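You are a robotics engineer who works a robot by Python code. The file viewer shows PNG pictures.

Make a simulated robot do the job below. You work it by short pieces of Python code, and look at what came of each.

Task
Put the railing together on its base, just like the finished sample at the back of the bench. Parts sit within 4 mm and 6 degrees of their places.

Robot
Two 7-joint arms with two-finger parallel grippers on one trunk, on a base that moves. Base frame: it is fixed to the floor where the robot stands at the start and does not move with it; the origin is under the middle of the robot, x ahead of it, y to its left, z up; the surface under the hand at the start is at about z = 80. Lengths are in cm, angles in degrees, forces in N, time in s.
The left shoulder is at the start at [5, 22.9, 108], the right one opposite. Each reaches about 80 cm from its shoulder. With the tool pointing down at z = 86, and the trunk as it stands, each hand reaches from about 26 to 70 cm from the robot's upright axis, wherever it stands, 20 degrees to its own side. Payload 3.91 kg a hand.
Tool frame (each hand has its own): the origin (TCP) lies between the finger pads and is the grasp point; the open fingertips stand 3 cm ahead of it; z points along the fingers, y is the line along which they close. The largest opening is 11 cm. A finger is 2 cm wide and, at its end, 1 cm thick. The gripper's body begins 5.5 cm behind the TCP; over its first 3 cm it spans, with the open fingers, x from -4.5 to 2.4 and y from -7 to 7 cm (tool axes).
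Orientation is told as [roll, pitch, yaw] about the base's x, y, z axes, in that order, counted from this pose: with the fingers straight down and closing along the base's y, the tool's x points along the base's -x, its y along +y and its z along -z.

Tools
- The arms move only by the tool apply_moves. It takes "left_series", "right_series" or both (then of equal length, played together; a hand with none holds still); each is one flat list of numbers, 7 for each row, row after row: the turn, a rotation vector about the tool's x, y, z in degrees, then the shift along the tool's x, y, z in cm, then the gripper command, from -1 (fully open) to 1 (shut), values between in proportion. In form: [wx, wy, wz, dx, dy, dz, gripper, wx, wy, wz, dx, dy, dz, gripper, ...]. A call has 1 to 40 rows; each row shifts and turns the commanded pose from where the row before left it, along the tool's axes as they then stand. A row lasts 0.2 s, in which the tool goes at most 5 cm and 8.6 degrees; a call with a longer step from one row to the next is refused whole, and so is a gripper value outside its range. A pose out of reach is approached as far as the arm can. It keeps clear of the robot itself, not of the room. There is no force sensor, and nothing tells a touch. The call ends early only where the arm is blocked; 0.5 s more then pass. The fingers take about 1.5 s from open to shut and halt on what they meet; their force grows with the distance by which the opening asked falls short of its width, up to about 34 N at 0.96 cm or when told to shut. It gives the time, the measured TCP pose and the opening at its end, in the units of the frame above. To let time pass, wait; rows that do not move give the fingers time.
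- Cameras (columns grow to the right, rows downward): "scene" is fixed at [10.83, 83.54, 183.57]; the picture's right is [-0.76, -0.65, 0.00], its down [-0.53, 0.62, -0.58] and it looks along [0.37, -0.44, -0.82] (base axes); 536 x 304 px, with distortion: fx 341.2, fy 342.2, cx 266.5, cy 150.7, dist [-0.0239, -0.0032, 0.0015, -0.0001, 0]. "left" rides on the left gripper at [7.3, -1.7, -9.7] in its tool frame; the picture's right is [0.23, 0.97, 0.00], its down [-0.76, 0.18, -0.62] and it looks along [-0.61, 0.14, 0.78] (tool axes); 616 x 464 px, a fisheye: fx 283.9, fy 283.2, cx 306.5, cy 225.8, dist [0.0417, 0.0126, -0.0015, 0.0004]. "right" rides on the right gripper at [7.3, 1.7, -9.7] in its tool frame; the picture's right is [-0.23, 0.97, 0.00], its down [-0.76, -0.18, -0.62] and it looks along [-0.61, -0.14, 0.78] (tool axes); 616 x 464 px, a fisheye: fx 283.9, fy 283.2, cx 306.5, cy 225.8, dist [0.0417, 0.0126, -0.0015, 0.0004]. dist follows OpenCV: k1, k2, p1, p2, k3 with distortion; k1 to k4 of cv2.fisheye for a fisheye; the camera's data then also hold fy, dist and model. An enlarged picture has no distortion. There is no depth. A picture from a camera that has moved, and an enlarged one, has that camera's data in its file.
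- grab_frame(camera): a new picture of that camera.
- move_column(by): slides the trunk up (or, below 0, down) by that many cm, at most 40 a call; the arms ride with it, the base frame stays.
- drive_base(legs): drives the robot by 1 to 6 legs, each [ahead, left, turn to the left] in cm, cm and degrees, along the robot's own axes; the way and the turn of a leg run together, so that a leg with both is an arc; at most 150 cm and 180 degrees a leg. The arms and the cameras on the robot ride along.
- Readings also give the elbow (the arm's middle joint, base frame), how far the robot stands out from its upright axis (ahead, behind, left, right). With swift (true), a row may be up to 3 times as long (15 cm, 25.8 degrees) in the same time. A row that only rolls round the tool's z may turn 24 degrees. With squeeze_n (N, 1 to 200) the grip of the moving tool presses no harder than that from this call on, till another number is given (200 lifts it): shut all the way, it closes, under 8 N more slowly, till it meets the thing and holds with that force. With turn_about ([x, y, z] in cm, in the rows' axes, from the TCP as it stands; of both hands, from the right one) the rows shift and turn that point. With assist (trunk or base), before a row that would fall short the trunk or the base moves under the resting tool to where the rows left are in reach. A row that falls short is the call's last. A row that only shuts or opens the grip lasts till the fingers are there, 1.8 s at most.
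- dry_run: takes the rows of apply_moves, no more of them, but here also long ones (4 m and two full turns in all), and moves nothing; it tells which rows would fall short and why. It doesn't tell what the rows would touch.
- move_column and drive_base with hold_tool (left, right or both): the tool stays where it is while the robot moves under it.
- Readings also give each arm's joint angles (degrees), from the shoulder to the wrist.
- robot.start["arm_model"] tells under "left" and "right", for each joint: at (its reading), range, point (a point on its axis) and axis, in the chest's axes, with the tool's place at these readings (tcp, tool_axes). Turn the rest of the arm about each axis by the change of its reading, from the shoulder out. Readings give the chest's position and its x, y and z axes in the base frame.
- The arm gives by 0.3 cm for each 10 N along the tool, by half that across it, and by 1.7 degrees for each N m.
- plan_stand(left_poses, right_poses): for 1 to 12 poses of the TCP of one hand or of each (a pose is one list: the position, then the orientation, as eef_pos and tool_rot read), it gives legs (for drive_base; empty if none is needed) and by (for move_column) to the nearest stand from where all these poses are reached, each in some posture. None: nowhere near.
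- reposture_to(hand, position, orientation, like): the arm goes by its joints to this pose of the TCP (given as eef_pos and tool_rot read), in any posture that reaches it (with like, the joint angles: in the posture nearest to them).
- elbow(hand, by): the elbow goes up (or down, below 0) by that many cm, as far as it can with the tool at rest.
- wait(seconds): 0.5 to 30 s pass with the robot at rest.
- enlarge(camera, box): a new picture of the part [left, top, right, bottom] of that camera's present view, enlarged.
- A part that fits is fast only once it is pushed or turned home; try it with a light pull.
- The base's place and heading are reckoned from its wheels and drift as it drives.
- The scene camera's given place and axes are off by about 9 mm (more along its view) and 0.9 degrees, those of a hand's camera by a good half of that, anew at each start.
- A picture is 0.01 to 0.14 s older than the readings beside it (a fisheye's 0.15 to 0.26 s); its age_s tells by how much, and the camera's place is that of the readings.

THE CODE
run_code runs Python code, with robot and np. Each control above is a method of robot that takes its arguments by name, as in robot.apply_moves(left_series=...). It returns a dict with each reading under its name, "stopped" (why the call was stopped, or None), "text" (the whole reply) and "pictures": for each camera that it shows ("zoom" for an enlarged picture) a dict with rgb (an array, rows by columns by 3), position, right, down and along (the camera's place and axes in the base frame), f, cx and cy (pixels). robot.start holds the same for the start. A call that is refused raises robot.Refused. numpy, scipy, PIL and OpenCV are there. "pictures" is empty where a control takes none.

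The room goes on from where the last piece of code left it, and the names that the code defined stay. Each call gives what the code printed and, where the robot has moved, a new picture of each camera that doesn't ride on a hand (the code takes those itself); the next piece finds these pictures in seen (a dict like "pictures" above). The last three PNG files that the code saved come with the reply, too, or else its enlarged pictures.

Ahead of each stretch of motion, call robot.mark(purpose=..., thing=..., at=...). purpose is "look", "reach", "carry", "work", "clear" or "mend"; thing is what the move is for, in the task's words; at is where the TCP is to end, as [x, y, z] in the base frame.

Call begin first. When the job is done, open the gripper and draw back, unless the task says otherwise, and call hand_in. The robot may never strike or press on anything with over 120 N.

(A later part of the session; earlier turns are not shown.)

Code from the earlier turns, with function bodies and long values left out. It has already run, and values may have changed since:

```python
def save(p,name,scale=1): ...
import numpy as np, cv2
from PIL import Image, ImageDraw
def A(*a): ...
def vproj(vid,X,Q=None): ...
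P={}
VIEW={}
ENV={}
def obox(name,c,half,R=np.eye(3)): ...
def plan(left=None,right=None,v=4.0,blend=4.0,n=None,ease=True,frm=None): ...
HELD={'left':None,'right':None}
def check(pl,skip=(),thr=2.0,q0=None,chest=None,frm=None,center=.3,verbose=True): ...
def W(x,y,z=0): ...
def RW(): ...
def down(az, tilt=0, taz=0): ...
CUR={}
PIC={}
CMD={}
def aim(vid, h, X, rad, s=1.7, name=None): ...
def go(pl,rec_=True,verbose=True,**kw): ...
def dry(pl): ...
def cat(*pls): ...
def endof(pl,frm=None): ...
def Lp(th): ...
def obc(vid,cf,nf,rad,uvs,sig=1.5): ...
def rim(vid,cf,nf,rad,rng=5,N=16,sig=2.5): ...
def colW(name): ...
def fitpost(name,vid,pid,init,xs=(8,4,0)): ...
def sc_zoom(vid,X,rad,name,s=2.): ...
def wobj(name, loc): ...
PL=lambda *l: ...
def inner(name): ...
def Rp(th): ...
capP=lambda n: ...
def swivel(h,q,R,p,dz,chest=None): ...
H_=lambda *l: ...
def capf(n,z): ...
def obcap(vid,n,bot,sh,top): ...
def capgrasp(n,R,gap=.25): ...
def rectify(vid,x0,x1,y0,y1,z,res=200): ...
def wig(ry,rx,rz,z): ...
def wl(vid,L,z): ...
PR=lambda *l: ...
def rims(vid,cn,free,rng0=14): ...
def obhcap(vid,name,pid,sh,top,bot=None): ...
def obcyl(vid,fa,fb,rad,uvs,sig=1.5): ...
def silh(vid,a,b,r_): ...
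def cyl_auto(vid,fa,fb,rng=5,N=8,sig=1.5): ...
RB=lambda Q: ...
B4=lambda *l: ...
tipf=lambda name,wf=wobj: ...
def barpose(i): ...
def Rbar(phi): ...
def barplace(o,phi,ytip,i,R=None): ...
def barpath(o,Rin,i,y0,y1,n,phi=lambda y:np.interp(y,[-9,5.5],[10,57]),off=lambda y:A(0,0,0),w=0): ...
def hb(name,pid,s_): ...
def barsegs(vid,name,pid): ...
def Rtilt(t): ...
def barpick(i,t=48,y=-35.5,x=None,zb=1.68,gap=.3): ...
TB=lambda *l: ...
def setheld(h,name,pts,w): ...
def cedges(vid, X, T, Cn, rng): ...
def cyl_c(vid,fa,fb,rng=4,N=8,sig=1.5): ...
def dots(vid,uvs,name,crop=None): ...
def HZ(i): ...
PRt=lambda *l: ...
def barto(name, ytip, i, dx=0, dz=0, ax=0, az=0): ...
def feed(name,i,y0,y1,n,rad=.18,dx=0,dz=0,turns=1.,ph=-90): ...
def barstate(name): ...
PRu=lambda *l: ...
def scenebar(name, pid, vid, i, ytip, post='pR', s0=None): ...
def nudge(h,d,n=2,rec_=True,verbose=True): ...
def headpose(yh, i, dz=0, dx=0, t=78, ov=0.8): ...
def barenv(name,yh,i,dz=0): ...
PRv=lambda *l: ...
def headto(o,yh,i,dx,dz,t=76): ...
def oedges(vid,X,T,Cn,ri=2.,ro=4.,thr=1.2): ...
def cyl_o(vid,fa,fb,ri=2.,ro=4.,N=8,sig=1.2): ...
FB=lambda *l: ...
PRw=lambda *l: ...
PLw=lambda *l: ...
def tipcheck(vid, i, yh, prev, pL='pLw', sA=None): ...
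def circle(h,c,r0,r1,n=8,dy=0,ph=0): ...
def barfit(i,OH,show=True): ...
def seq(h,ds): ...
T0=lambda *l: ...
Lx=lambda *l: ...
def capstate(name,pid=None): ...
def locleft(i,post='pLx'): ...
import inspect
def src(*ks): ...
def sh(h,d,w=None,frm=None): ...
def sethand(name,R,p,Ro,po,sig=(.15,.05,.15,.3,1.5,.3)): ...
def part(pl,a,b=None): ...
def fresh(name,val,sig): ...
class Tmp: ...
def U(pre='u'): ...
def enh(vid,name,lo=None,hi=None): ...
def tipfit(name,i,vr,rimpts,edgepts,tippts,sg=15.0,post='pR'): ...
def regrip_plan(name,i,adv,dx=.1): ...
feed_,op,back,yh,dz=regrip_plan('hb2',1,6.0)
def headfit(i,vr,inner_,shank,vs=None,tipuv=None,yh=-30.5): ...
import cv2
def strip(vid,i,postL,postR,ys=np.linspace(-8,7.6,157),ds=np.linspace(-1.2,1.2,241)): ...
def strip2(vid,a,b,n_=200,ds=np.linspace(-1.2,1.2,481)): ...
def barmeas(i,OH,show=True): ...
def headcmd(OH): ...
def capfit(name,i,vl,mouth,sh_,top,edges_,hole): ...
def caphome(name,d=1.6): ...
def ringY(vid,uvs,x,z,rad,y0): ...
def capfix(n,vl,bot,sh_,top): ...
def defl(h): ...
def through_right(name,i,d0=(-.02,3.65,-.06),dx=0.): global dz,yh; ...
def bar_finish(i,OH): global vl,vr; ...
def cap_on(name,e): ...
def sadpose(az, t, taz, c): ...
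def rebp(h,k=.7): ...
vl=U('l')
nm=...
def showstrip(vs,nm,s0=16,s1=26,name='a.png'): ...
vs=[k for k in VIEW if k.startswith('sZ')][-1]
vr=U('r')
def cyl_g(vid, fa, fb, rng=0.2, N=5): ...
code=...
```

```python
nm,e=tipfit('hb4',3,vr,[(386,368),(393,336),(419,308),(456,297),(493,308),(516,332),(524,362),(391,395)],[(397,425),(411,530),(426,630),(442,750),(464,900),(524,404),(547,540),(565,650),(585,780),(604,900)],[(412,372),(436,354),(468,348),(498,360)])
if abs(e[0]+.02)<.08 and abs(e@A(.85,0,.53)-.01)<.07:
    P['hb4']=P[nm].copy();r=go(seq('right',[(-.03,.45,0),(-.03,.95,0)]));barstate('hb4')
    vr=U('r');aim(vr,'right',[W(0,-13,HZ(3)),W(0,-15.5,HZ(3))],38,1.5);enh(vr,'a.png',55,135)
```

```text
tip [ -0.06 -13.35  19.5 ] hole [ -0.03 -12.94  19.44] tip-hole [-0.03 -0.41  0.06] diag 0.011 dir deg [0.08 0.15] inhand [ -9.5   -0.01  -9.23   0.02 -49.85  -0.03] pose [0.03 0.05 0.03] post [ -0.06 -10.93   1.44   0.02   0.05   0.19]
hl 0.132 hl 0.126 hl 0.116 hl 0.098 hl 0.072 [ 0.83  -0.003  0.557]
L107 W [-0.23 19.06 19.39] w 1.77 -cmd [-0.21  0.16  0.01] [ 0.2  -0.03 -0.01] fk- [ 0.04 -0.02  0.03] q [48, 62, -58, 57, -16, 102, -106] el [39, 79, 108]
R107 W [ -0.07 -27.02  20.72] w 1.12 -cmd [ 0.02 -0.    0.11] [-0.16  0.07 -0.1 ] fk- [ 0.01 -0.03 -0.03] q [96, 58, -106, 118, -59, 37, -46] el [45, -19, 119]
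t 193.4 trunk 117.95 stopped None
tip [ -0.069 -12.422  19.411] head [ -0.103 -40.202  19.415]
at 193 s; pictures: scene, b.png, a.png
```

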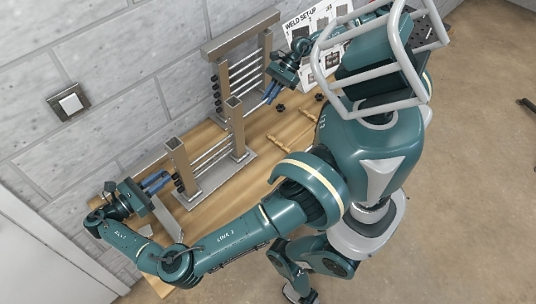

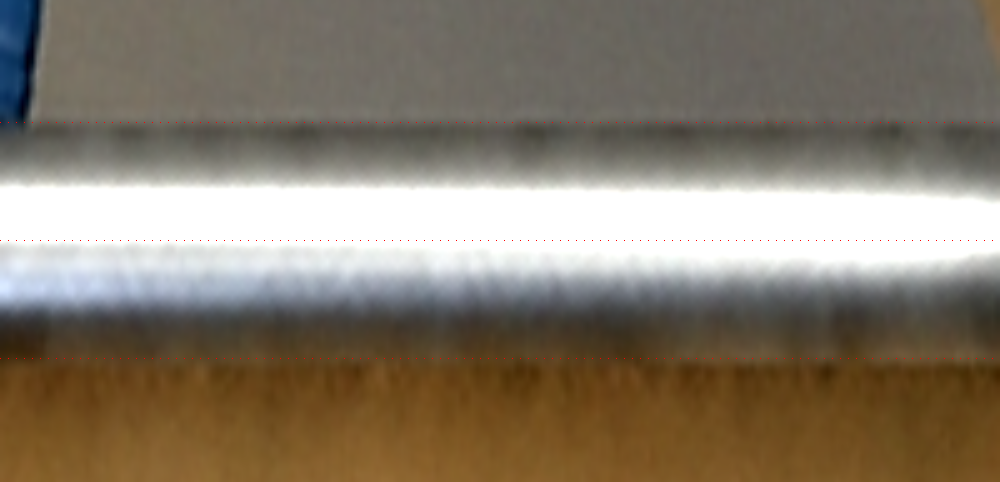

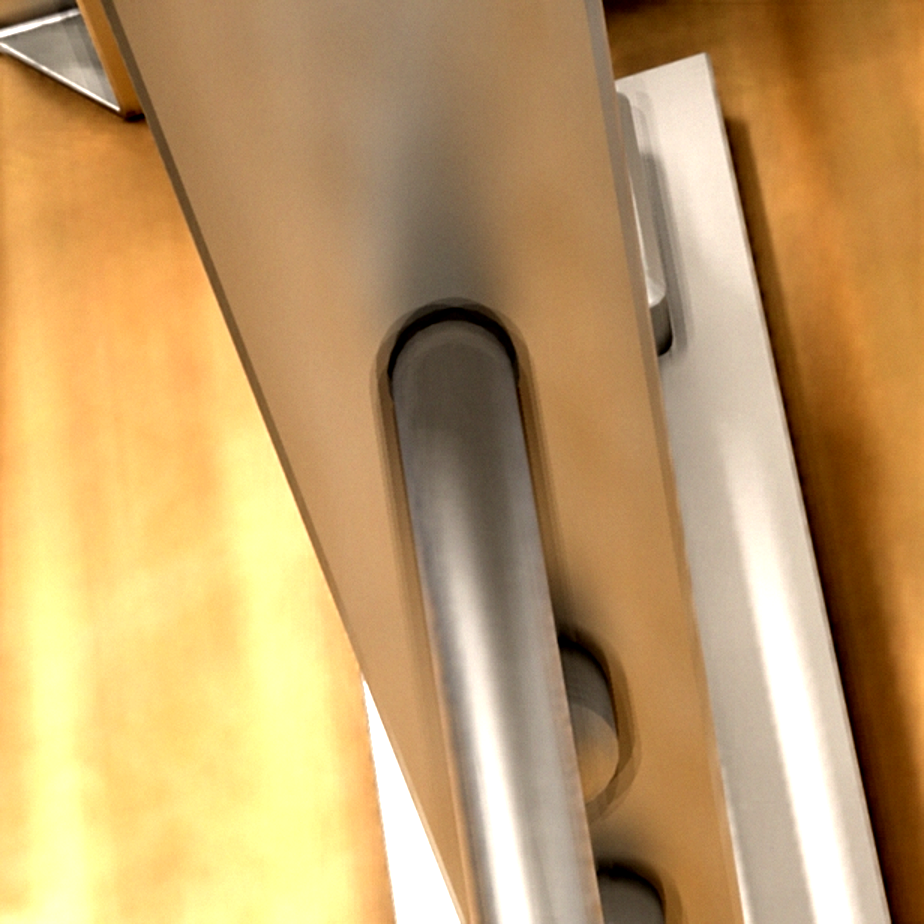

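```python
through_right('hb4',3,d0=(0,3.75,0),dx=0.)
```

```text
L108 W [-0.21 19.01 19.43] w 1.77 -cmd [-0.2   0.11  0.04] [ 0.16 -0.09  0.01] fk- [ 0.05 -0.05  0.03] q [49, 62, -60, 58, -15, 102, -106] el [39, 79, 108]
R108 W [ -0.15 -23.23  20.73] w 1.12 -cmd [-0.06  0.04  0.11] [-0.14  0.04 -0.18] fk- [ 0.02 -0.01 -0.04] q [99, 51, -110, 117, -61, 31, -40] el [48, -16, 120]
t 194.7 trunk 117.9 stopped None
tip [-0.127 -8.636 19.419] head [ -0.199 -36.416  19.415]
L109 W [-0.2  19.02 19.42] w 1.77 -cmd [-0.19  0.11  0.03] [ 0.16 -0.04 -0.03] fk- [ 0.03 -0.06  0.02] q [49, 62, -60, 58, -15, 102, -106] el [39, 79, 108]
R109 W [ -0.01 -16.76  20.68] w 1.12 -cmd [ 0.08 -0.01  0.07] [-0.04 -0.18 -0.11] fk- [-0.06 -0.02 -0.03] q [100, 38, -112, 113, -66, 25, -28] el [52, -11, 122]
t 196.0 trunk 117.88 stopped None
tip [-0.003 -2.158 19.406] head [ -0.042 -29.938  19.345]
L110 W [-0.21 19.01 19.42] w 1.77 -cmd [-0.2   0.11  0.04] [ 0.17 -0.05  0.04] fk- [ 0.04 -0.05  0.01] q [49, 62, -60, 58, -15, 102, -106] el [39, 79, 108]
R110 W [ -0.14 -33.08  19.76] w 3.0 -cmd [-0.13  0.11  0.26] [-0.15 -0.12 -0.35] fk- [ 0.    0.01 -0.02] q [63, 71, -84, 111, -20, 42, -96] el [38, -22, 112]
t 198.8 trunk 117.88 stopped None
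at 199 s; pictures: scene, a.png
```

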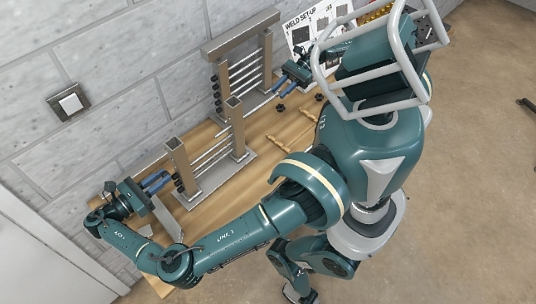

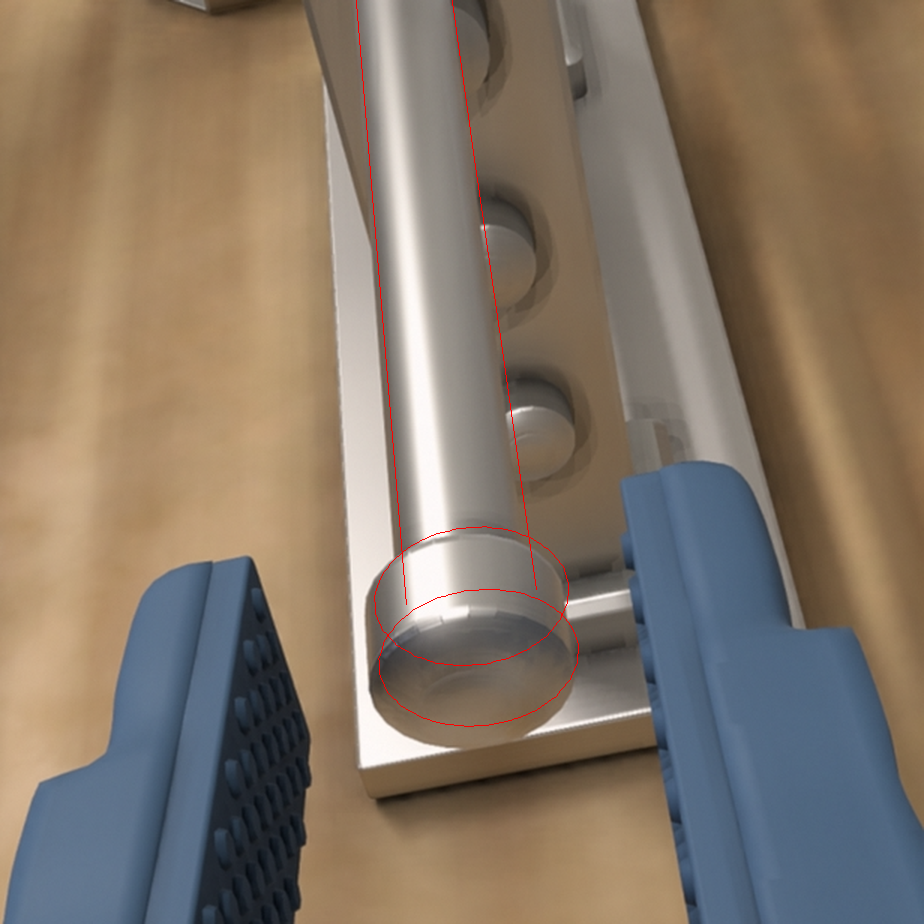

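```python
x=sh('right',(.05,-.2,-.1),2.6);r=go({'right':[x,(x[0],x[1],0.)]})
vr=U('r');aim(vr,'right',[W(0,yh-.5,HZ(3)+dz),W(0,yh+2,HZ(3)+dz)],32,1.5,'a.png')
vs=U('s');sc_zoom(vs,[W(0,-2.2,HZ(3)),W(0,-9,HZ(3)),W(0,-9,HZ(4))],6,'b.png')
```

```text
L111 W [-0.21 19.01 19.43] w 1.77 -cmd [-0.2   0.1   0.05] [ 0.17 -0.05 -0.03] fk- [ 0.04 -0.04  0.02] q [49, 62, -60, 58, -15, 102, -106] el [39, 79, 108]
R111 W [ -0.01 -33.29  19.53] w 1.71 -cmd [-0.06  0.1   0.13] [-0.19 -0.1  -0.38] fk- [-0.02 -0.06 -0.03] q [62, 71, -84, 110, -20, 42, -97] el [38, -22, 113]
t 199.4 trunk 117.89 stopped None
at 199 s; pictures: scene, a.png, b.png
```

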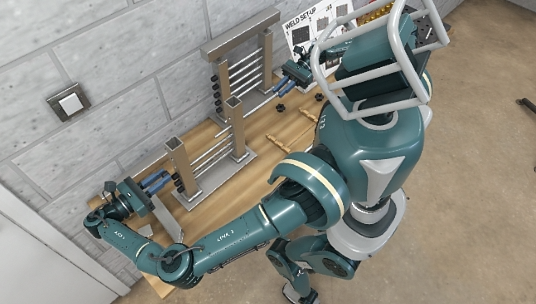

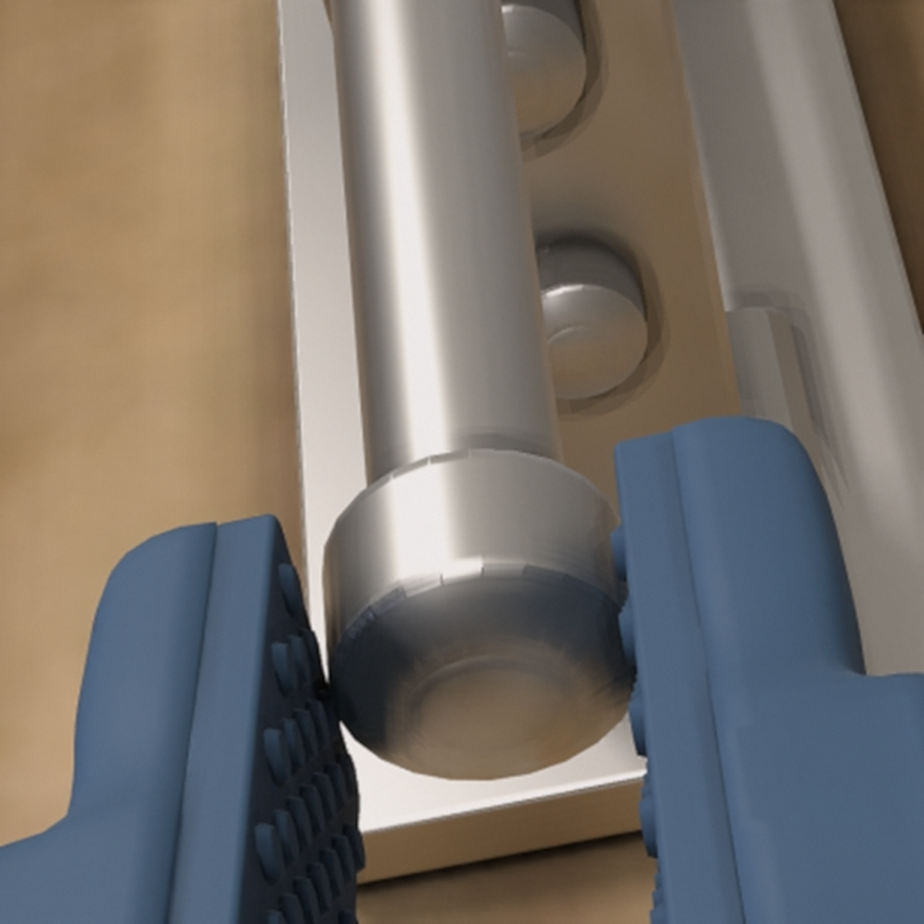

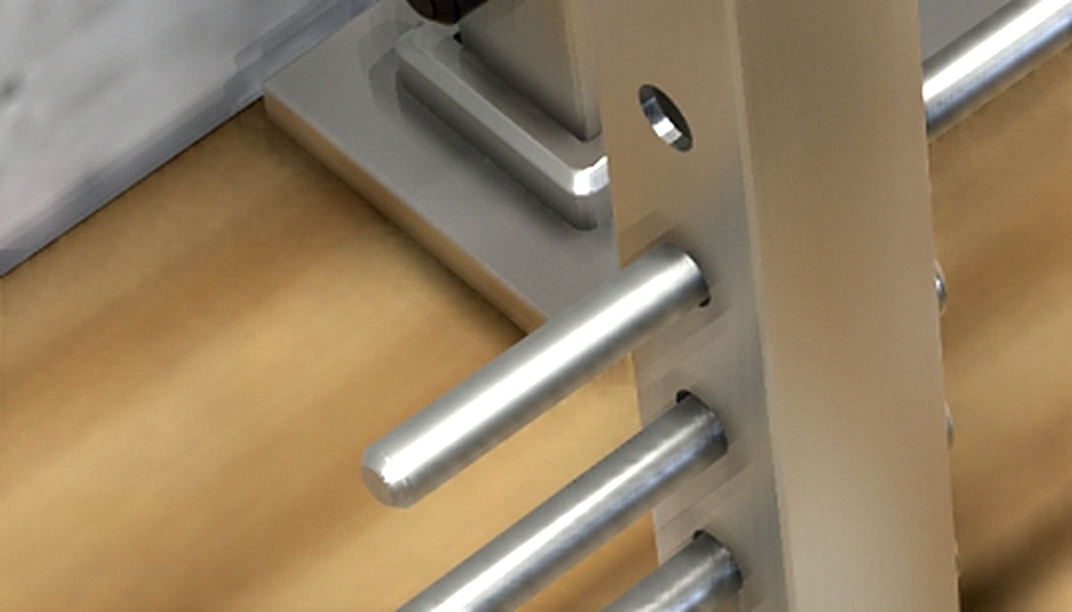

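```python
OH=headfit(3,vr,[(324,565),(335,524),(368,487),(408,462),(450,450),(495,449),(540,457),(580,476),(608,505)],[(333,0),(349,200),(367,470),(500,0),(534,250),(561,452)],vs,(377,484),yh=-30.)
Rh,ph=headto(OH,-19.0,3,-.08,-.1)
pl=plan(right=[(Rh,ph,0.)],v=3.)
robot.mark(purpose='work',thing='fourth bar on through the left post',at=list(ph+RW()@A(0,6,0)))
r=go(pl)
barmeas(3,OH)
```

```text
tip uv [376.388 485.764]
bar [  0.   -30.06  18.92   1.47   0.    -0.01] tip [ 0.01 -2.29 19.64] OH [0.221 0.014 3.301] pose [-0.02 -0.03 -0.01]
L112 W [-0.21 19.03 19.42] w 1.77 -cmd [-0.19  0.13  0.04] [ 0.21 -0.07 -0.06] fk- [ 0.05 -0.01 -0.01] q [49, 62, -60, 58, -15, 102, -106] el [39, 79, 108]
R112 W [ -0.09 -22.27  19.98] w 1.71 -cmd [ 0.   -0.01  0.06] [-0.03 -0.22 -0.59] fk- [-0.04 -0.03  0.03] q [69, 56, -90, 113, -28, 25, -86] el [45, -18, 111]
t 201.1 trunk 117.67 stopped None
 head [ -0.04 -19.01  -0.05] scene diag at -9 -0.104 at tip -0.030 | hand at -13 -0.068 at tip -0.089 (n 9) | dx -0.07 dz 0.06 | dz by lever -0.10 gap 0.28
at 201 s; pictures: scene, a.png
```

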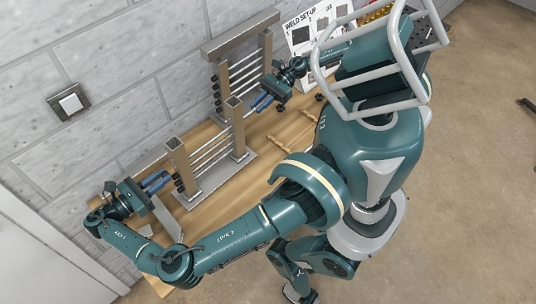

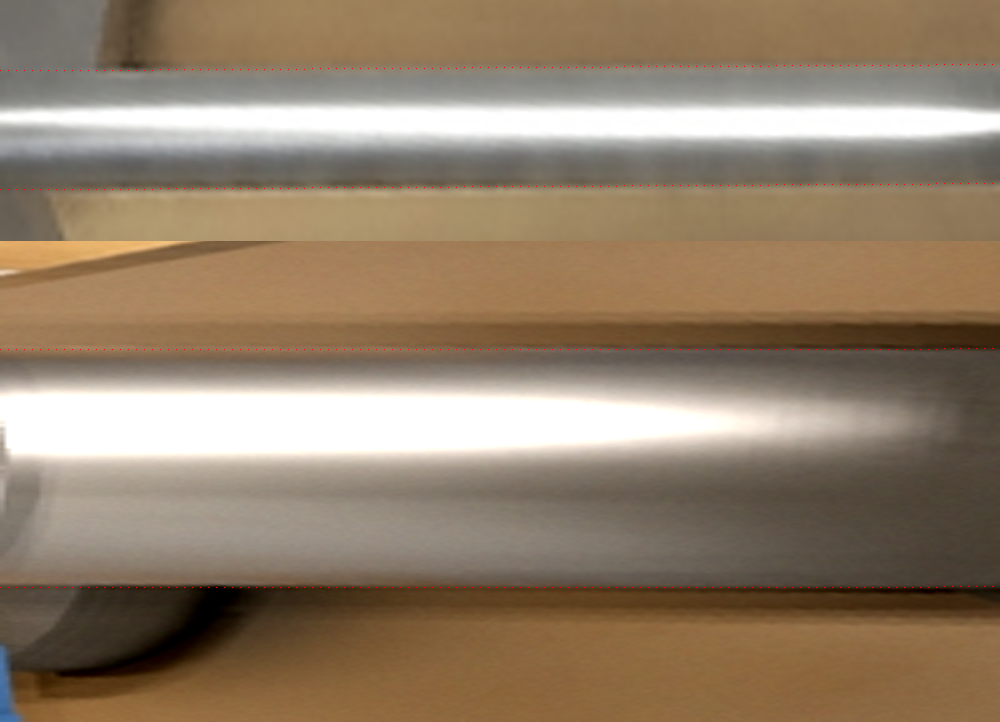

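```python
r=go(seq('right',[(0,.4,.0),(0,.82,.0)]))
barmeas(3,OH)
if defl('right')[1]>-.28: bar_finish(3,OH)
```

```text
L113 W [-0.21 19.02 19.41] w 1.77 -cmd [-0.2   0.12  0.03] [ 0.22 -0.03 -0.01] fk- [ 0.04 -0.01 -0.01] q [49, 62, -60, 58, -15, 102, -106] el [39, 79, 108]
R113 W [ -0.22 -21.45  20.03] w 1.71 -cmd [-0.13 -0.    0.11] [-0.   -0.31 -0.56] fk- [-0.04  0.02  0.02] q [70, 54, -90, 113, -28, 24, -85] el [45, -18, 111]
t 201.8 trunk 117.72 stopped None
 head [ -0.15 -18.23  -0.07] scene diag at -9 -0.072 at tip -0.038 | hand at -13 -0.074 at tip -0.116 (n 10) | dx -0.10 dz 0.08 | dz by lever -0.06 gap -0.50
L114 W [-0.2  19.03 19.43] w 1.77 -cmd [-0.19  0.12  0.05] [ 0.21 -0.04 -0.03] fk- [ 0.05 -0.01  0.03] q [49, 62, -60, 58, -15, 102, -106] el [39, 79, 108]
R114 W [ -0.11 -17.89  19.69] w 1.68 -cmd [-0.09  0.02  0.22] [ 0.11 -0.23 -0.33] fk- [ 0.01 -0.02 -0.03] q [58, 47, -81, 109, -24, 23, -94] el [46, -15, 106]
t 203.1 trunk 117.7 stopped None
L115 W [-0.2  19.01 19.43] w 1.77 -cmd [-0.18  0.11  0.05] [ 0.22 -0.05  0.02] fk- [0.04 0.01 0.03] q [49, 62, -60, 58, -15, 102, -106] el [39, 79, 108]
R115 W [ -0.12 -16.24  19.75] w 1.68 -cmd [-0.12 -0.18  0.28] [ 0.19 -0.12 -0.38] fk- [ 0.06  0.01 -0.02] q [59, 45, -82, 108, -24, 21, -93] el [48, -14, 106]
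t 203.7 trunk 117.73 stopped None
at 204 s; pictures: scene, a.png, b.png
```

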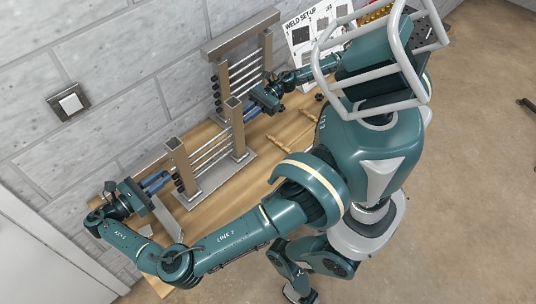

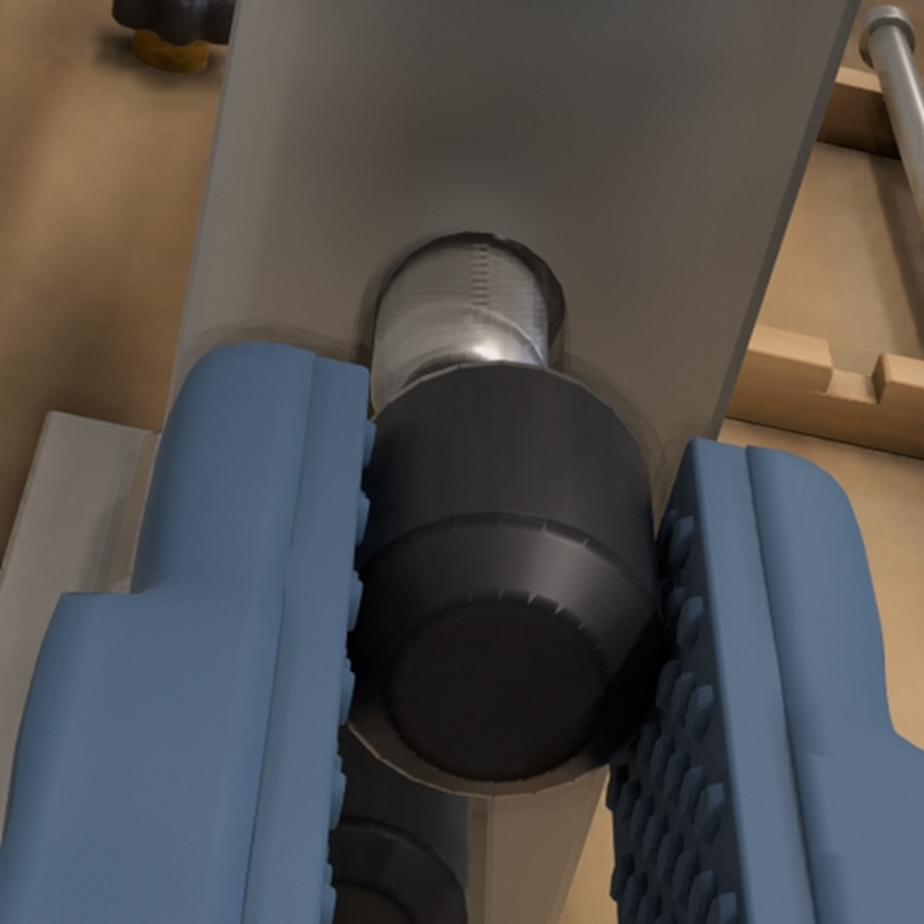

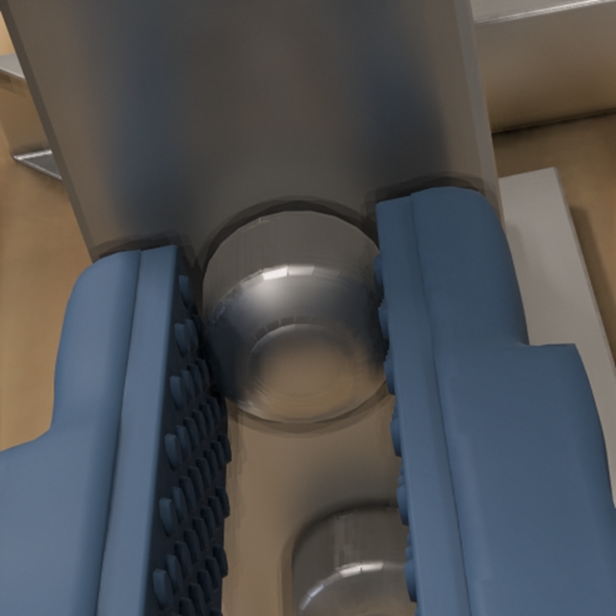

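```python
e=capfit('hcap4',3,vl,[(378,412),(415,381),(460,366),(505,363),(550,371),(595,393),(630,430)],[(365,562),(405,533),(455,517),(500,513),(545,519),(588,539),(625,568)],[(388,690),(402,645),(440,612),(495,599),(545,609),(585,640),(606,690),(592,740),(550,772),(495,782),(440,768),(402,735)],[(377,320),(372,390),(547,320),(548,360)],[(377,300),(400,262),(435,239),(475,232),(515,242),(547,267),(565,305)])
def cap_on(name,e):
    d0=defl('left')[1]
    robot.mark(purpose='work',thing='cap onto the bar',at=list(CMD['left'][1]+RW()@A(-e[0],-e[1]-1.5,-e[2])))
    r=go(seq('left',[(-e[0],-e[1]*.55,-e[2]),(-e[0],-e[1]-.05,-e[2]),(-e[0],-e[1]-.55,-e[2])]));m=capstate(name)
    if defl('left')[1]-d0>.25: print('CAP BLOCKED');return False
    d0=defl('left')[1];d=m[1]-13.2+.92;k=.8+defl('right')[1]
    pl={**seq('left',[(0,-.6,0),(0,-d+.5,0),(0,-d,0)]),**seq('right',[(0,0,0),(0,k*.55,0),(0,k,0)])}
    r=go(pl);m1=capstate(name);b=defl('left')[1]-d0+.5
    pl={**seq('left',[(0,b*.5,0),(0,b*.8,0),(0,b,0)]),**seq('right',[(0,-.3,0),(0,-.6,0),(0,-.6,0)])}
    r=go(pl);m2=capstate(name);print('moved on pull %.2f'%(m2-m1)[1],'load %.2f'%(defl('left')[1]-d0));return True
if np.abs(e[[0,2]]).max()<.4: cap_on('hcap4',e)
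aim(U('l'),'left',[W(0,14,HZ(3))],60,1.,'b.png')
```

```text
inhand [ 0.18 -0.    3.06 -0.12 -0.8   0.11] mouth [-0.16 15.93 19.57] tip [ 0.04 14.71 19.32] mouth-tip [-0.2   1.22  0.24] axis [-0.  -0.9] pose [ 0.02 -0.02 -0.04]
L116 W [ 0.07 17.19 19.09] w 1.77 -cmd [-0.12  0.05 -0.05] [-0.12 -0.18  0.09] fk- [-0.    0.06  0.07] q [48, 62, -59, 61, -15, 98, -106] el [39, 79, 108]
R116 W [ -0.15 -16.24  19.71] w 1.68 -cmd [-0.15 -0.18  0.25] [ 0.23 -0.1  -0.38] fk- [ 0.02  0.01 -0.06] q [59, 45, -82, 108, -24, 21, -93] el [48, -14, 106]
t 204.7 trunk 117.72 stopped None
cap mouth [ 0.082 14.129 19.282] axis [  0.  -57.3  -0.6]
L117 W [ 0.03 16.34 19.18] w 1.77 -cmd [-0.09  1.05  0.04] [ 0.23 -0.19  0.4 ] fk- [ 0.05 -0.08  0.04] q [47, 63, -59, 64, -15, 96, -106] el [39, 79, 108]
R117 W [ -0.03 -16.11  19.55] w 1.73 -cmd [-0.07 -0.66  0.08] [-0.01 -0.03 -0.53] fk- [ 0.01 -0.04 -0.02] q [59, 44, -82, 108, -25, 21, -93] el [47, -14, 106]
t 205.6 trunk 117.66 stopped None
cap mouth [ 0.06  13.275 19.35 ] axis [  0.4 -57.3  -1. ]
L118 W [ 0.12 16.52 19.15] w 1.77 -cmd [-0.1  -0.27  0.01] [-0.15 -0.16 -0.3 ] fk- [-0.03  0.02  0.01] q [47, 62, -59, 63, -15, 98, -106] el [39, 79, 107]
R118 W [ -0.   -16.02  19.64] w 1.68 -cmd [0.01 0.02 0.18] [ 0.11 -0.15 -0.3 ] fk- [ 0.01  0.03 -0.01] q [59, 44, -82, 108, -25, 21, -93] el [47, -13, 106]
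t 206.6 trunk 117.71 stopped None
cap mouth [ 0.109 13.454 19.344] axis [ -0.3 -57.3  -0.6]
moved on pull 0.18 load -0.32
at 207 s; pictures: scene, a.png, b.png
```

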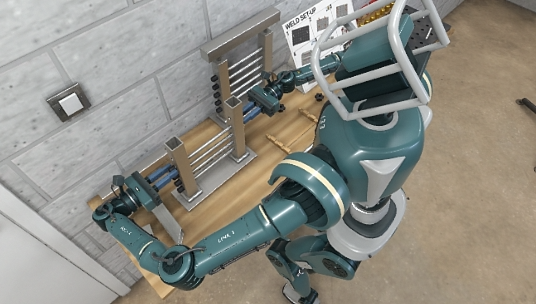

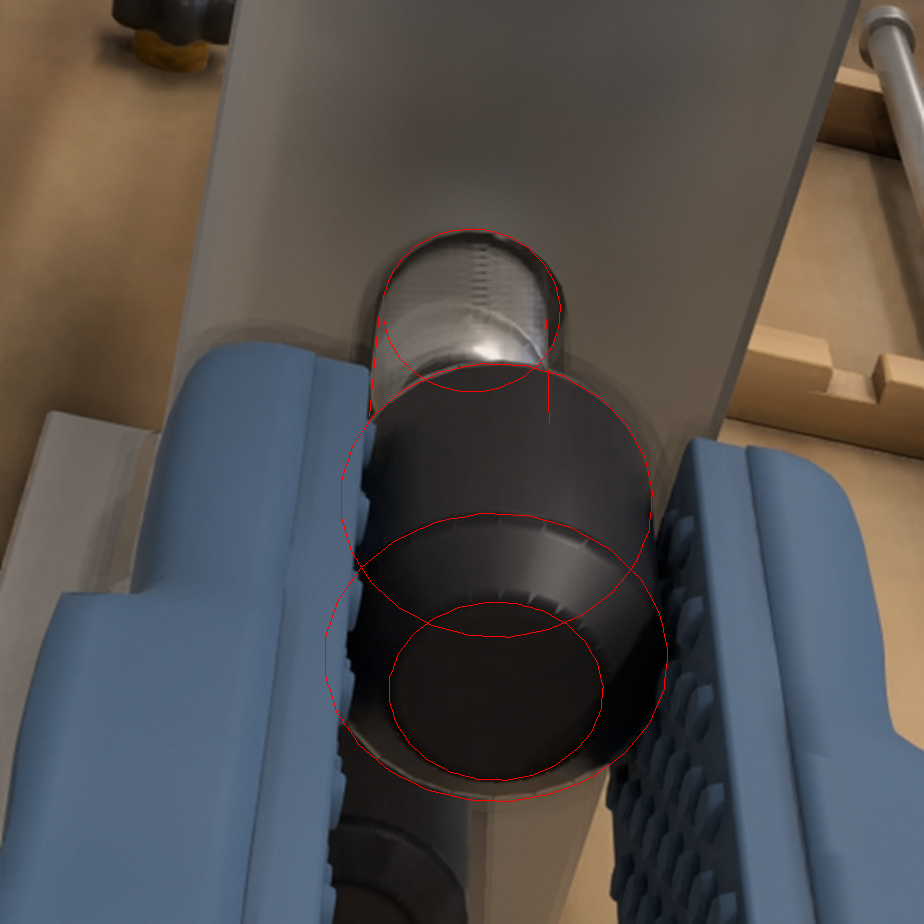

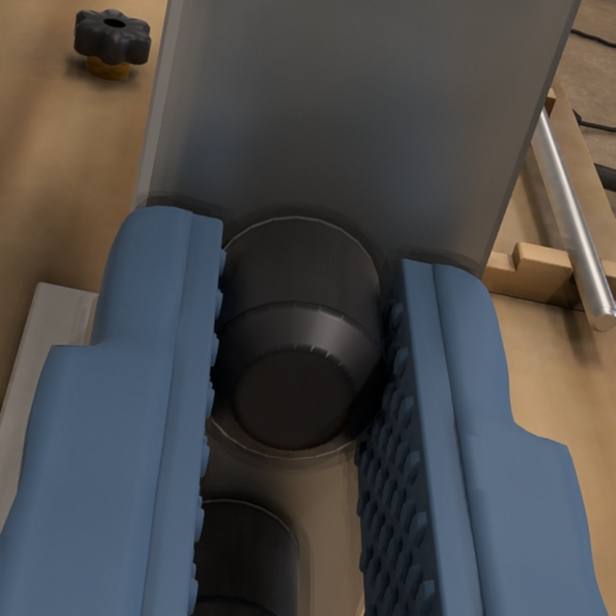

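```python
vl=U('l');aim(vl,'left',[W(0,13.4,HZ(3)),W(0,13.4,HZ(2))],35,1.5);enh(vl,'a.png',15,110)
vs=U('s');sc_zoom(vs,[W(0,14,HZ(3)),W(0,14,HZ(1))],9,'b.png')
```

```text
at 207 s; pictures: a.png, b.png
```

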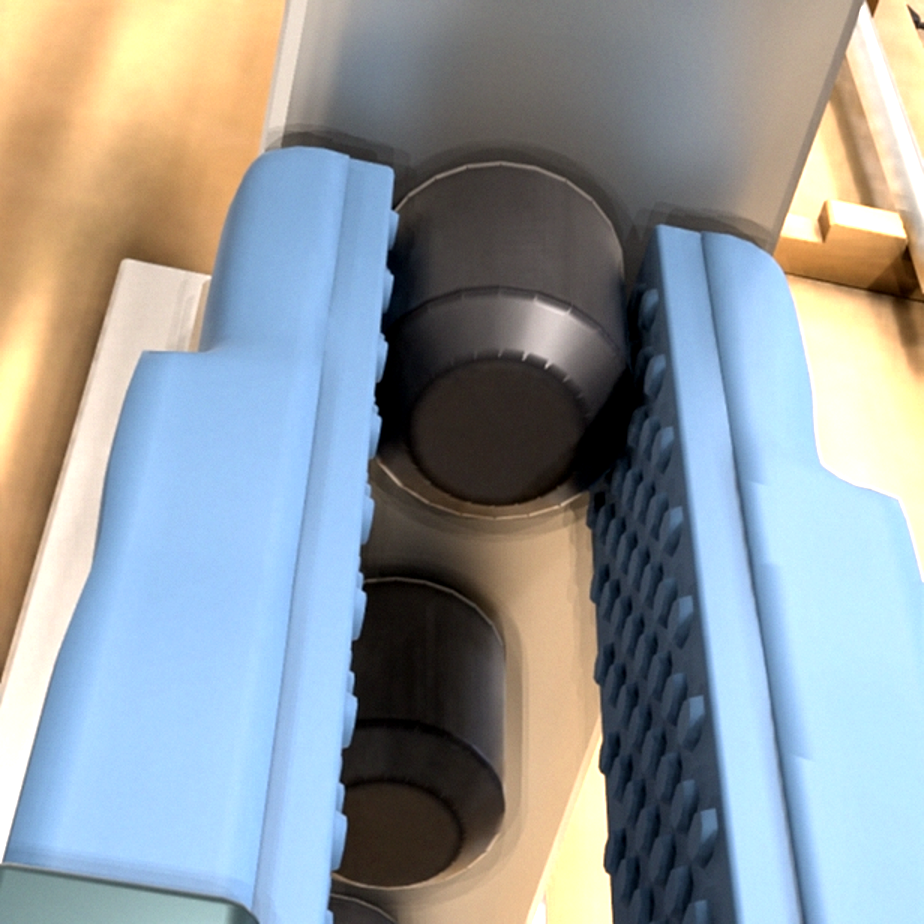

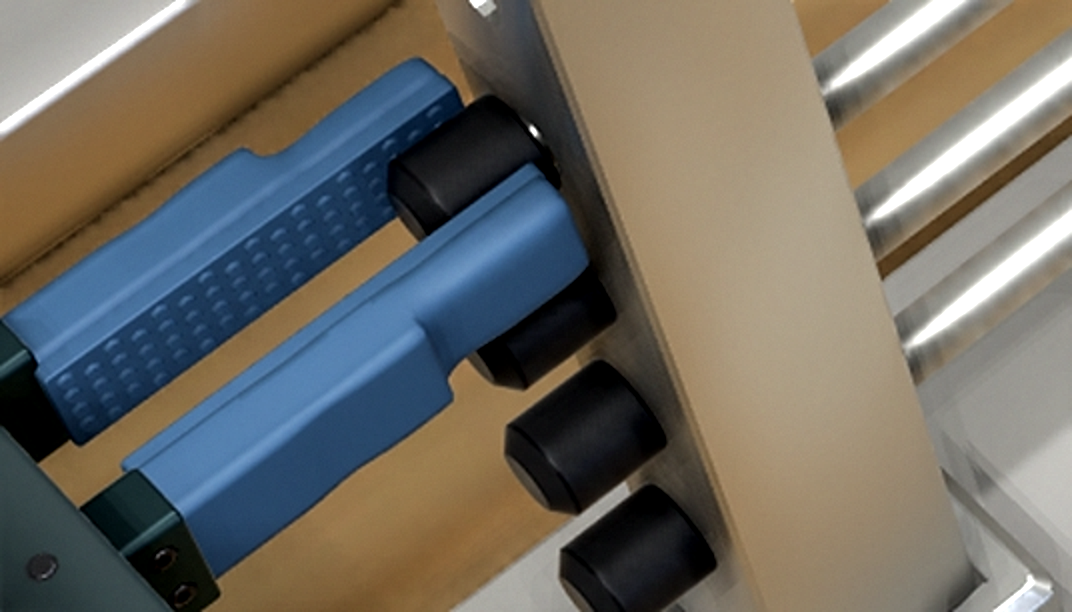

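```python
def stripY(vid,i,y0,y1,px=200):
    im,ds,n=strip2(vid,W(0,y0,HZ(i)-.08),W(0,y1,HZ(i)-.08),n_=int(abs(y1-y0)*px),ds=np.linspace(-1.1,1.1,221))
    out=np.clip((im/255)**.6*330-25,0,255).astype(np.uint8)[::-1].copy()
    for y in np.arange(np.ceil(y0*2)/2,y1,.5): out[::6 if y%1 else 3,min(int((y-y0)*px),out.shape[1]-1)]=(255,0,0)
    return out
Image.fromarray(np.vstack([stripY(vs,i,12,16.5) for i in (3,2,1,0)])).save('a.png')
vr=U('r');aim(vr,'right',[W(0,-13.4,HZ(3)),W(0,-13.4,HZ(2))],35,1.5);enh(vr,'b.png',40,150)
```

```text
at 207 s; pictures: a.png, b.png
```

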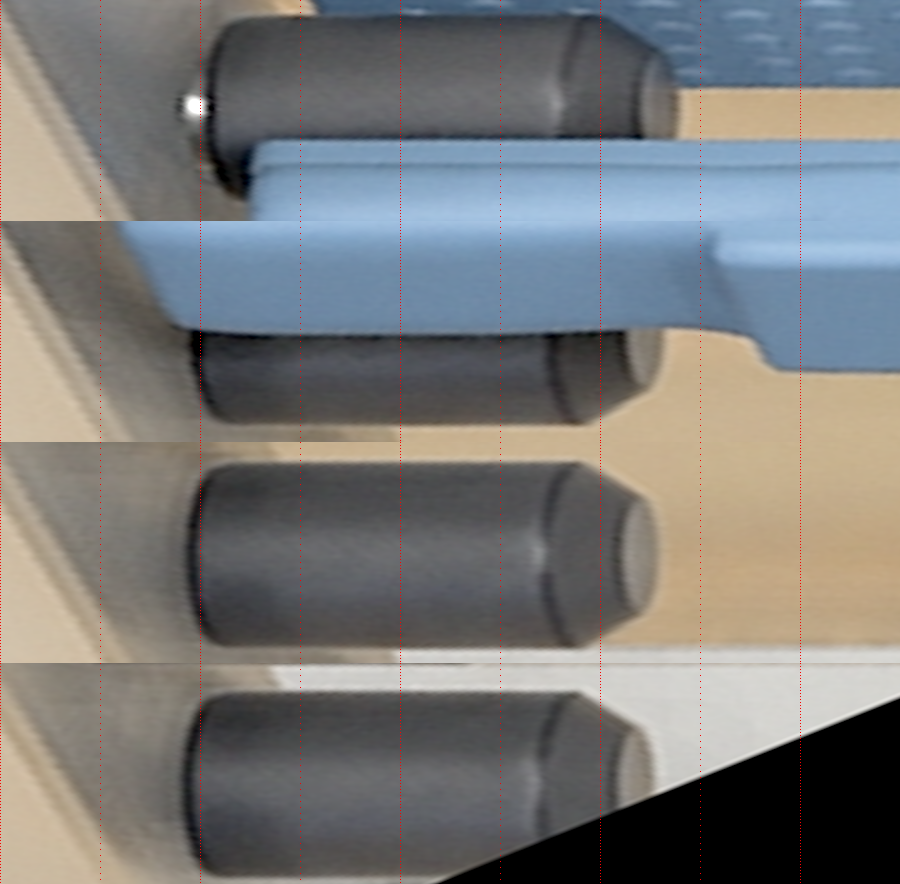

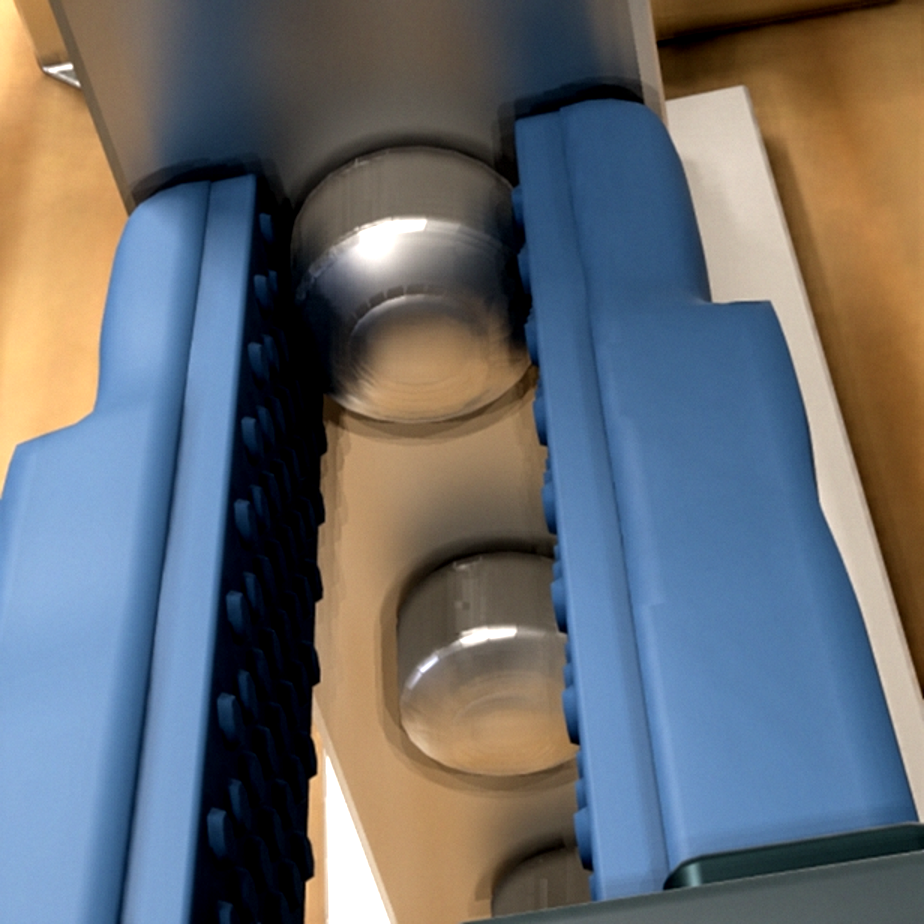

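```python
r=go(seq('left',[(0,.2,0)]));capstate('hcap4')
vs=U('s');sc_zoom(vs,[W(0,14,HZ(3)),W(0,14,HZ(1))],9,'b.png')
Image.fromarray(np.vstack([stripY(vs,i,12,16.5) for i in (3,2,1)])).save('b.png')
```

```text
L119 W [ 0.12 16.94 19.1 ] w 1.77 -cmd [-0.08 -0.05 -0.04] [-0.02 -0.1  -0.  ] fk- [-0.01  0.02  0.03] q [47, 62, -59, 62, -15, 98, -106] el [39, 79, 108]
R119 W [  0.   -16.01  19.61] w 1.68 -cmd [0.02 0.03 0.15] [ 0.13 -0.15 -0.29] fk- [ 0.01 -0.01 -0.06] q [59, 44, -82, 108, -25, 21, -93] el [47, -14, 106]
t 207.2 trunk 117.73 stopped None
cap mouth [ 0.13  13.877 19.28 ] axis [ -0.  -57.3  -0.7]
at 207 s; pictures: scene, b.png
```

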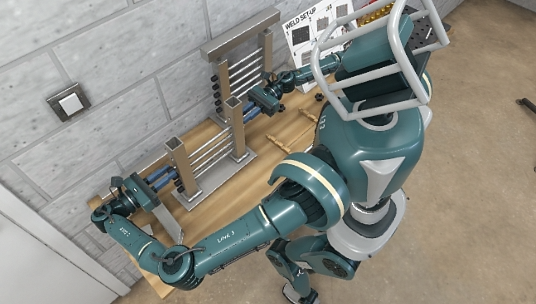

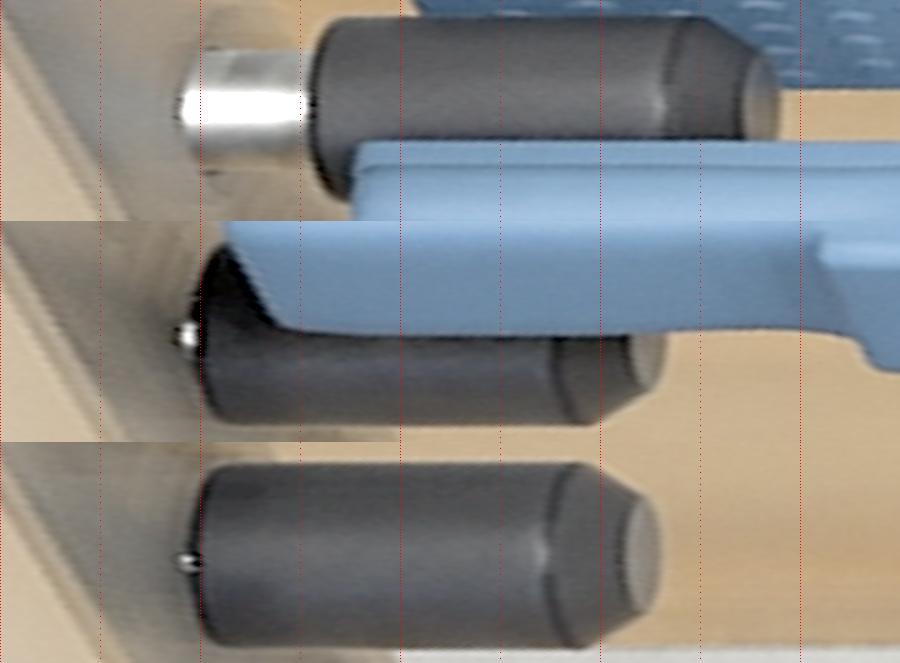

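```python
robot.mark(purpose='mend',thing='fourth cap, pressed home again',at=list(CMD['left'][1]+RW()@A(0,-.65,0)))
pl={**seq('left',[(0,-.6,0),(0,-1.1,0),(0,-1.5,0)]),**seq('right',[(0,.25,0),(0,.6,0),(0,.92,0)])}
r=go(pl);capstate('hcap4')
vs=U('s');sc_zoom(vs,[W(0,14,HZ(3)),W(0,14,HZ(1))],9,'b.png');s1=stripY(vs,3,12,16.5);s1b=stripY(vs,1,12,16.5)
b=defl('left')[1]+.25
pl={**seq('left',[(0,b*.5,0),(0,b*.8,0),(0,b,0)]),**seq('right',[(0,-.4,0),(0,-.8,0),(0,-.85,0)])}
r=go(pl);capstate('hcap4')
vs=U('s');sc_zoom(vs,[W(0,14,HZ(3)),W(0,14,HZ(1))],9,'b.png')
Image.fromarray(np.vstack([s1,s1b,stripY(vs,3,12,16.5),stripY(vs,1,12,16.5)])).save('b.png')
```

```text
L120 W [ 0.04 16.47 19.19] w 1.77 -cmd [-0.09  0.98  0.05] [ 0.17 -0.08  0.36] fk- [0.03 0.06 0.01] q [47, 62, -59, 63, -15, 97, -106] el [39, 79, 108]
R120 W [  0.04 -15.98  19.6 ] w 1.68 -cmd [-0.01 -0.86  0.13] [ 0.19 -0.13 -0.09] fk- [0.   0.04 0.01] q [60, 44, -83, 107, -22, 22, -95] el [48, -14, 106]
t 208.2 trunk 117.93 stopped None
cap mouth [ 0.064 13.404 19.365] axis [  0.3 -57.3  -0.9]
L121 W [ 0.14 16.53 19.2 ] w 1.77 -cmd [-0.07 -0.19  0.06] [-0.13 -0.13 -0.16] fk- [-0.03 -0.   -0.03] q [47, 62, -58, 62, -15, 98, -106] el [39, 79, 107]
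R121 W [ -0.05 -15.97  19.62] w 1.68 -cmd [-0.04  0.01  0.15] [ 0.23 -0.17 -0.21] fk- [0.02 0.02 0.04] q [60, 44, -83, 108, -22, 21, -95] el [47, -14, 106]
t 209.1 trunk 117.93 stopped None
cap mouth [ 0.137 13.463 19.392] axis [ -0.2 -57.3  -0.6]
at 209 s; pictures: scene, b.png
```

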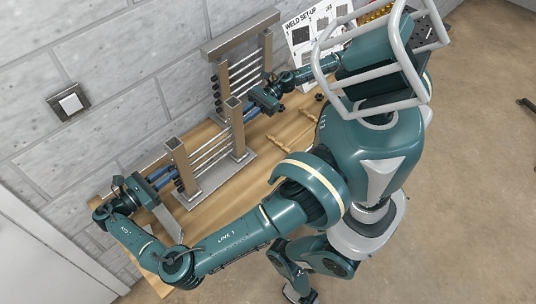

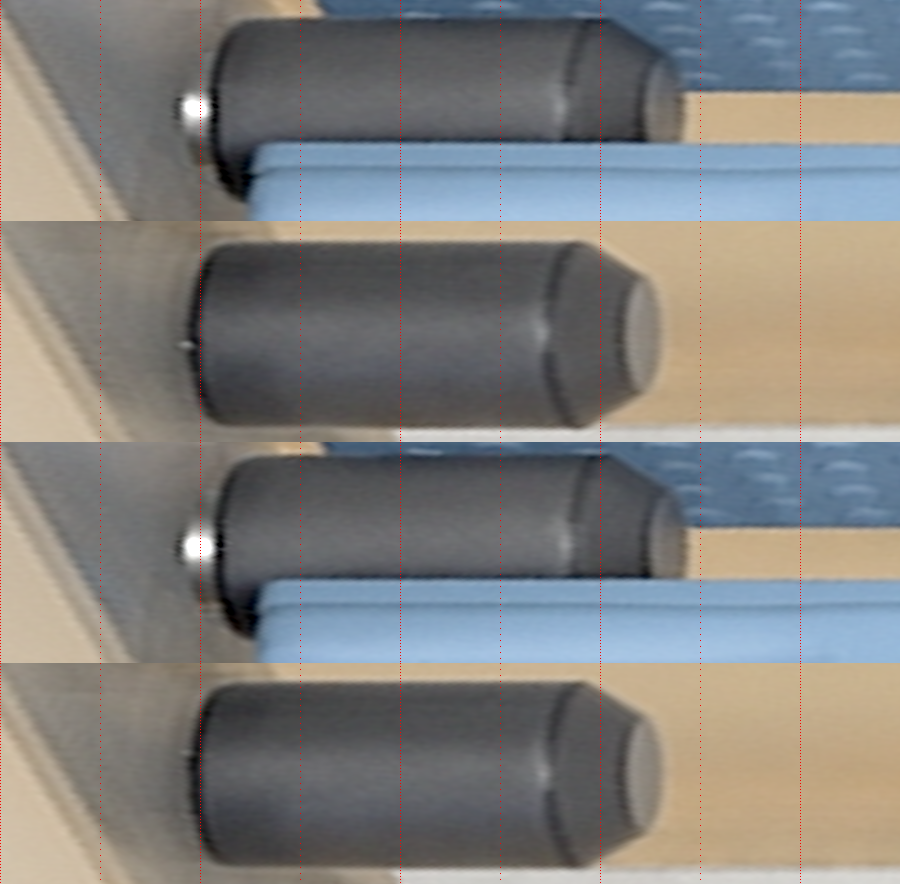

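```python
HELD['left']=None;HELD['right']=None
barenv('barD',-13.0,3);obox('capD',W(0,14.3,HZ(3)),(.95,1,.95),RW())
print(np.round(ENV['sign'][2].T@RW(),2))
RcR=RW()@down(-42,38,-42);pcR=capgrasp('capR2',RcR,gap=.4)
Rs,ps=sadpose(-30,30,-30,W(8.8,30,5.8))
rel={'left':[sh('left',(0,-.1,0),3.1)]*3,'right':[sh('right',(0,-.1,.1),2.9)]*3}
f=endof(rel)
pl=plan(left=[sh('left',(0,4,.5),frm=f),(RW()@down(-60,55,-60),W(3,28,18),3.1),(Rs,ps+A(0,0,5),3.1)],
        right=[sh('right',(0,-4,.2),frm=f),(RW()@down(80,35,80),W(-3,-45,19),3.),(RW()@down(20,10,20),W(-4,-72,17),3.),(RcR,pcR+RW()@A(-2.5,2.2,8),3.),(RcR,pcR+RW()@A(-1.5,1.3,5.5),3.)],frm=f)
pl=cat(rel,pl);print(len(pl['left']));check(pl,thr=4);dry(pl)
```

```text
[[ 0.87 -0.01 -0.49]
 [ 0.01  1.    0.  ]
 [ 0.49 -0.01  0.87]]
32
rows 32 ikerr {'left': 0.0, 'right': 0.0} self 26.6 ('finger', 'finger', 0)
  near: ['r postR-finger -0.0@0', 'l capD-finger 0.4@0', 'r barDh-finger 0.6@0', 'l postL-finger 0.6@0', 'l barD-finger 0.7@0', 'r barD-finger 0.8@0', 'l capC-finger 1.8@0', 'r barCh-finger 2.1@0', 'l barC-finger 2.3@0', 'r barC-finger 2.4@0', 'l sadLp-finger 2.9@31', 'r sign-finger 3.5@31']
  left q end [64.0, 71.0, -72.0, 74.0, -77.0, 58.0, -39.0] margin [106.0, 70.0, 75.0, 52.0, 87.0, 12.0, 66.0] elbow [37.0, 81.0, 113.0]
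  right q end [64.0, 91.0, -96.0, 60.0, -89.0, 26.0, 24.0] margin [80.0, 42.0, 47.0, 21.0, 70.0, 42.0, 77.0] elbow [28.0, -25.0, 117.0]
dry: every row is in reach
at 209 s; pictures: scene
```

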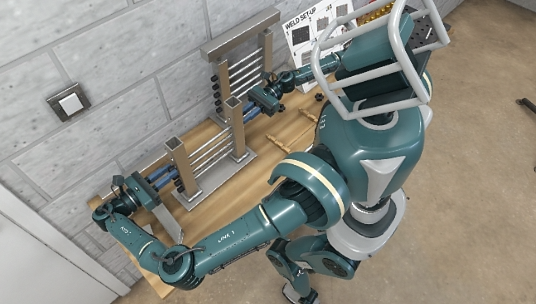

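```python
robot.mark(purpose='clear',thing='fourth bar and its cap',at=list(pl['right'][5][1]))
go(part(pl,0,3),rec_=False)
robot.mark(purpose='reach',thing='fifth cap and the left saddle',at=list(pcR))
r=go(part(pl,3))
vr=U('r');aim(vr,'right',[capP('capR2'),capP('capR2')+A(0,0,2)],60,1.5,'a.png')
save(PIC['right'],'b.png',1.5)
vl=U('l');aim(vl,'left',[W(8.8,30,0),W(8.8,30,6.5)],55,1.5,'c.png')
```

```text
L122 W [ 7.95 30.47 12.6 ] w 3.08 -cmd [ 0.01 -0.03  0.06] [ 0.02 -0.15 -0.25] fk- [ 0.02 -0.02  0.01] q [66, 71, -73, 74, -77, 57, -40] el [37, 81, 114]
R122 W [ -0.36 -97.27   9.01] w 2.91 -cmd [-0.33 -0.04  0.17] [ 0.02 -0.29 -0.09] fk- [-0.04 -0.04 -0.04] q [90, 92, -120, 61, -90, 27, 24] el [28, -24, 117]
t 216.2 trunk 117.83 stopped None
at 216 s; pictures: scene, a.png, b.png, c.png
```

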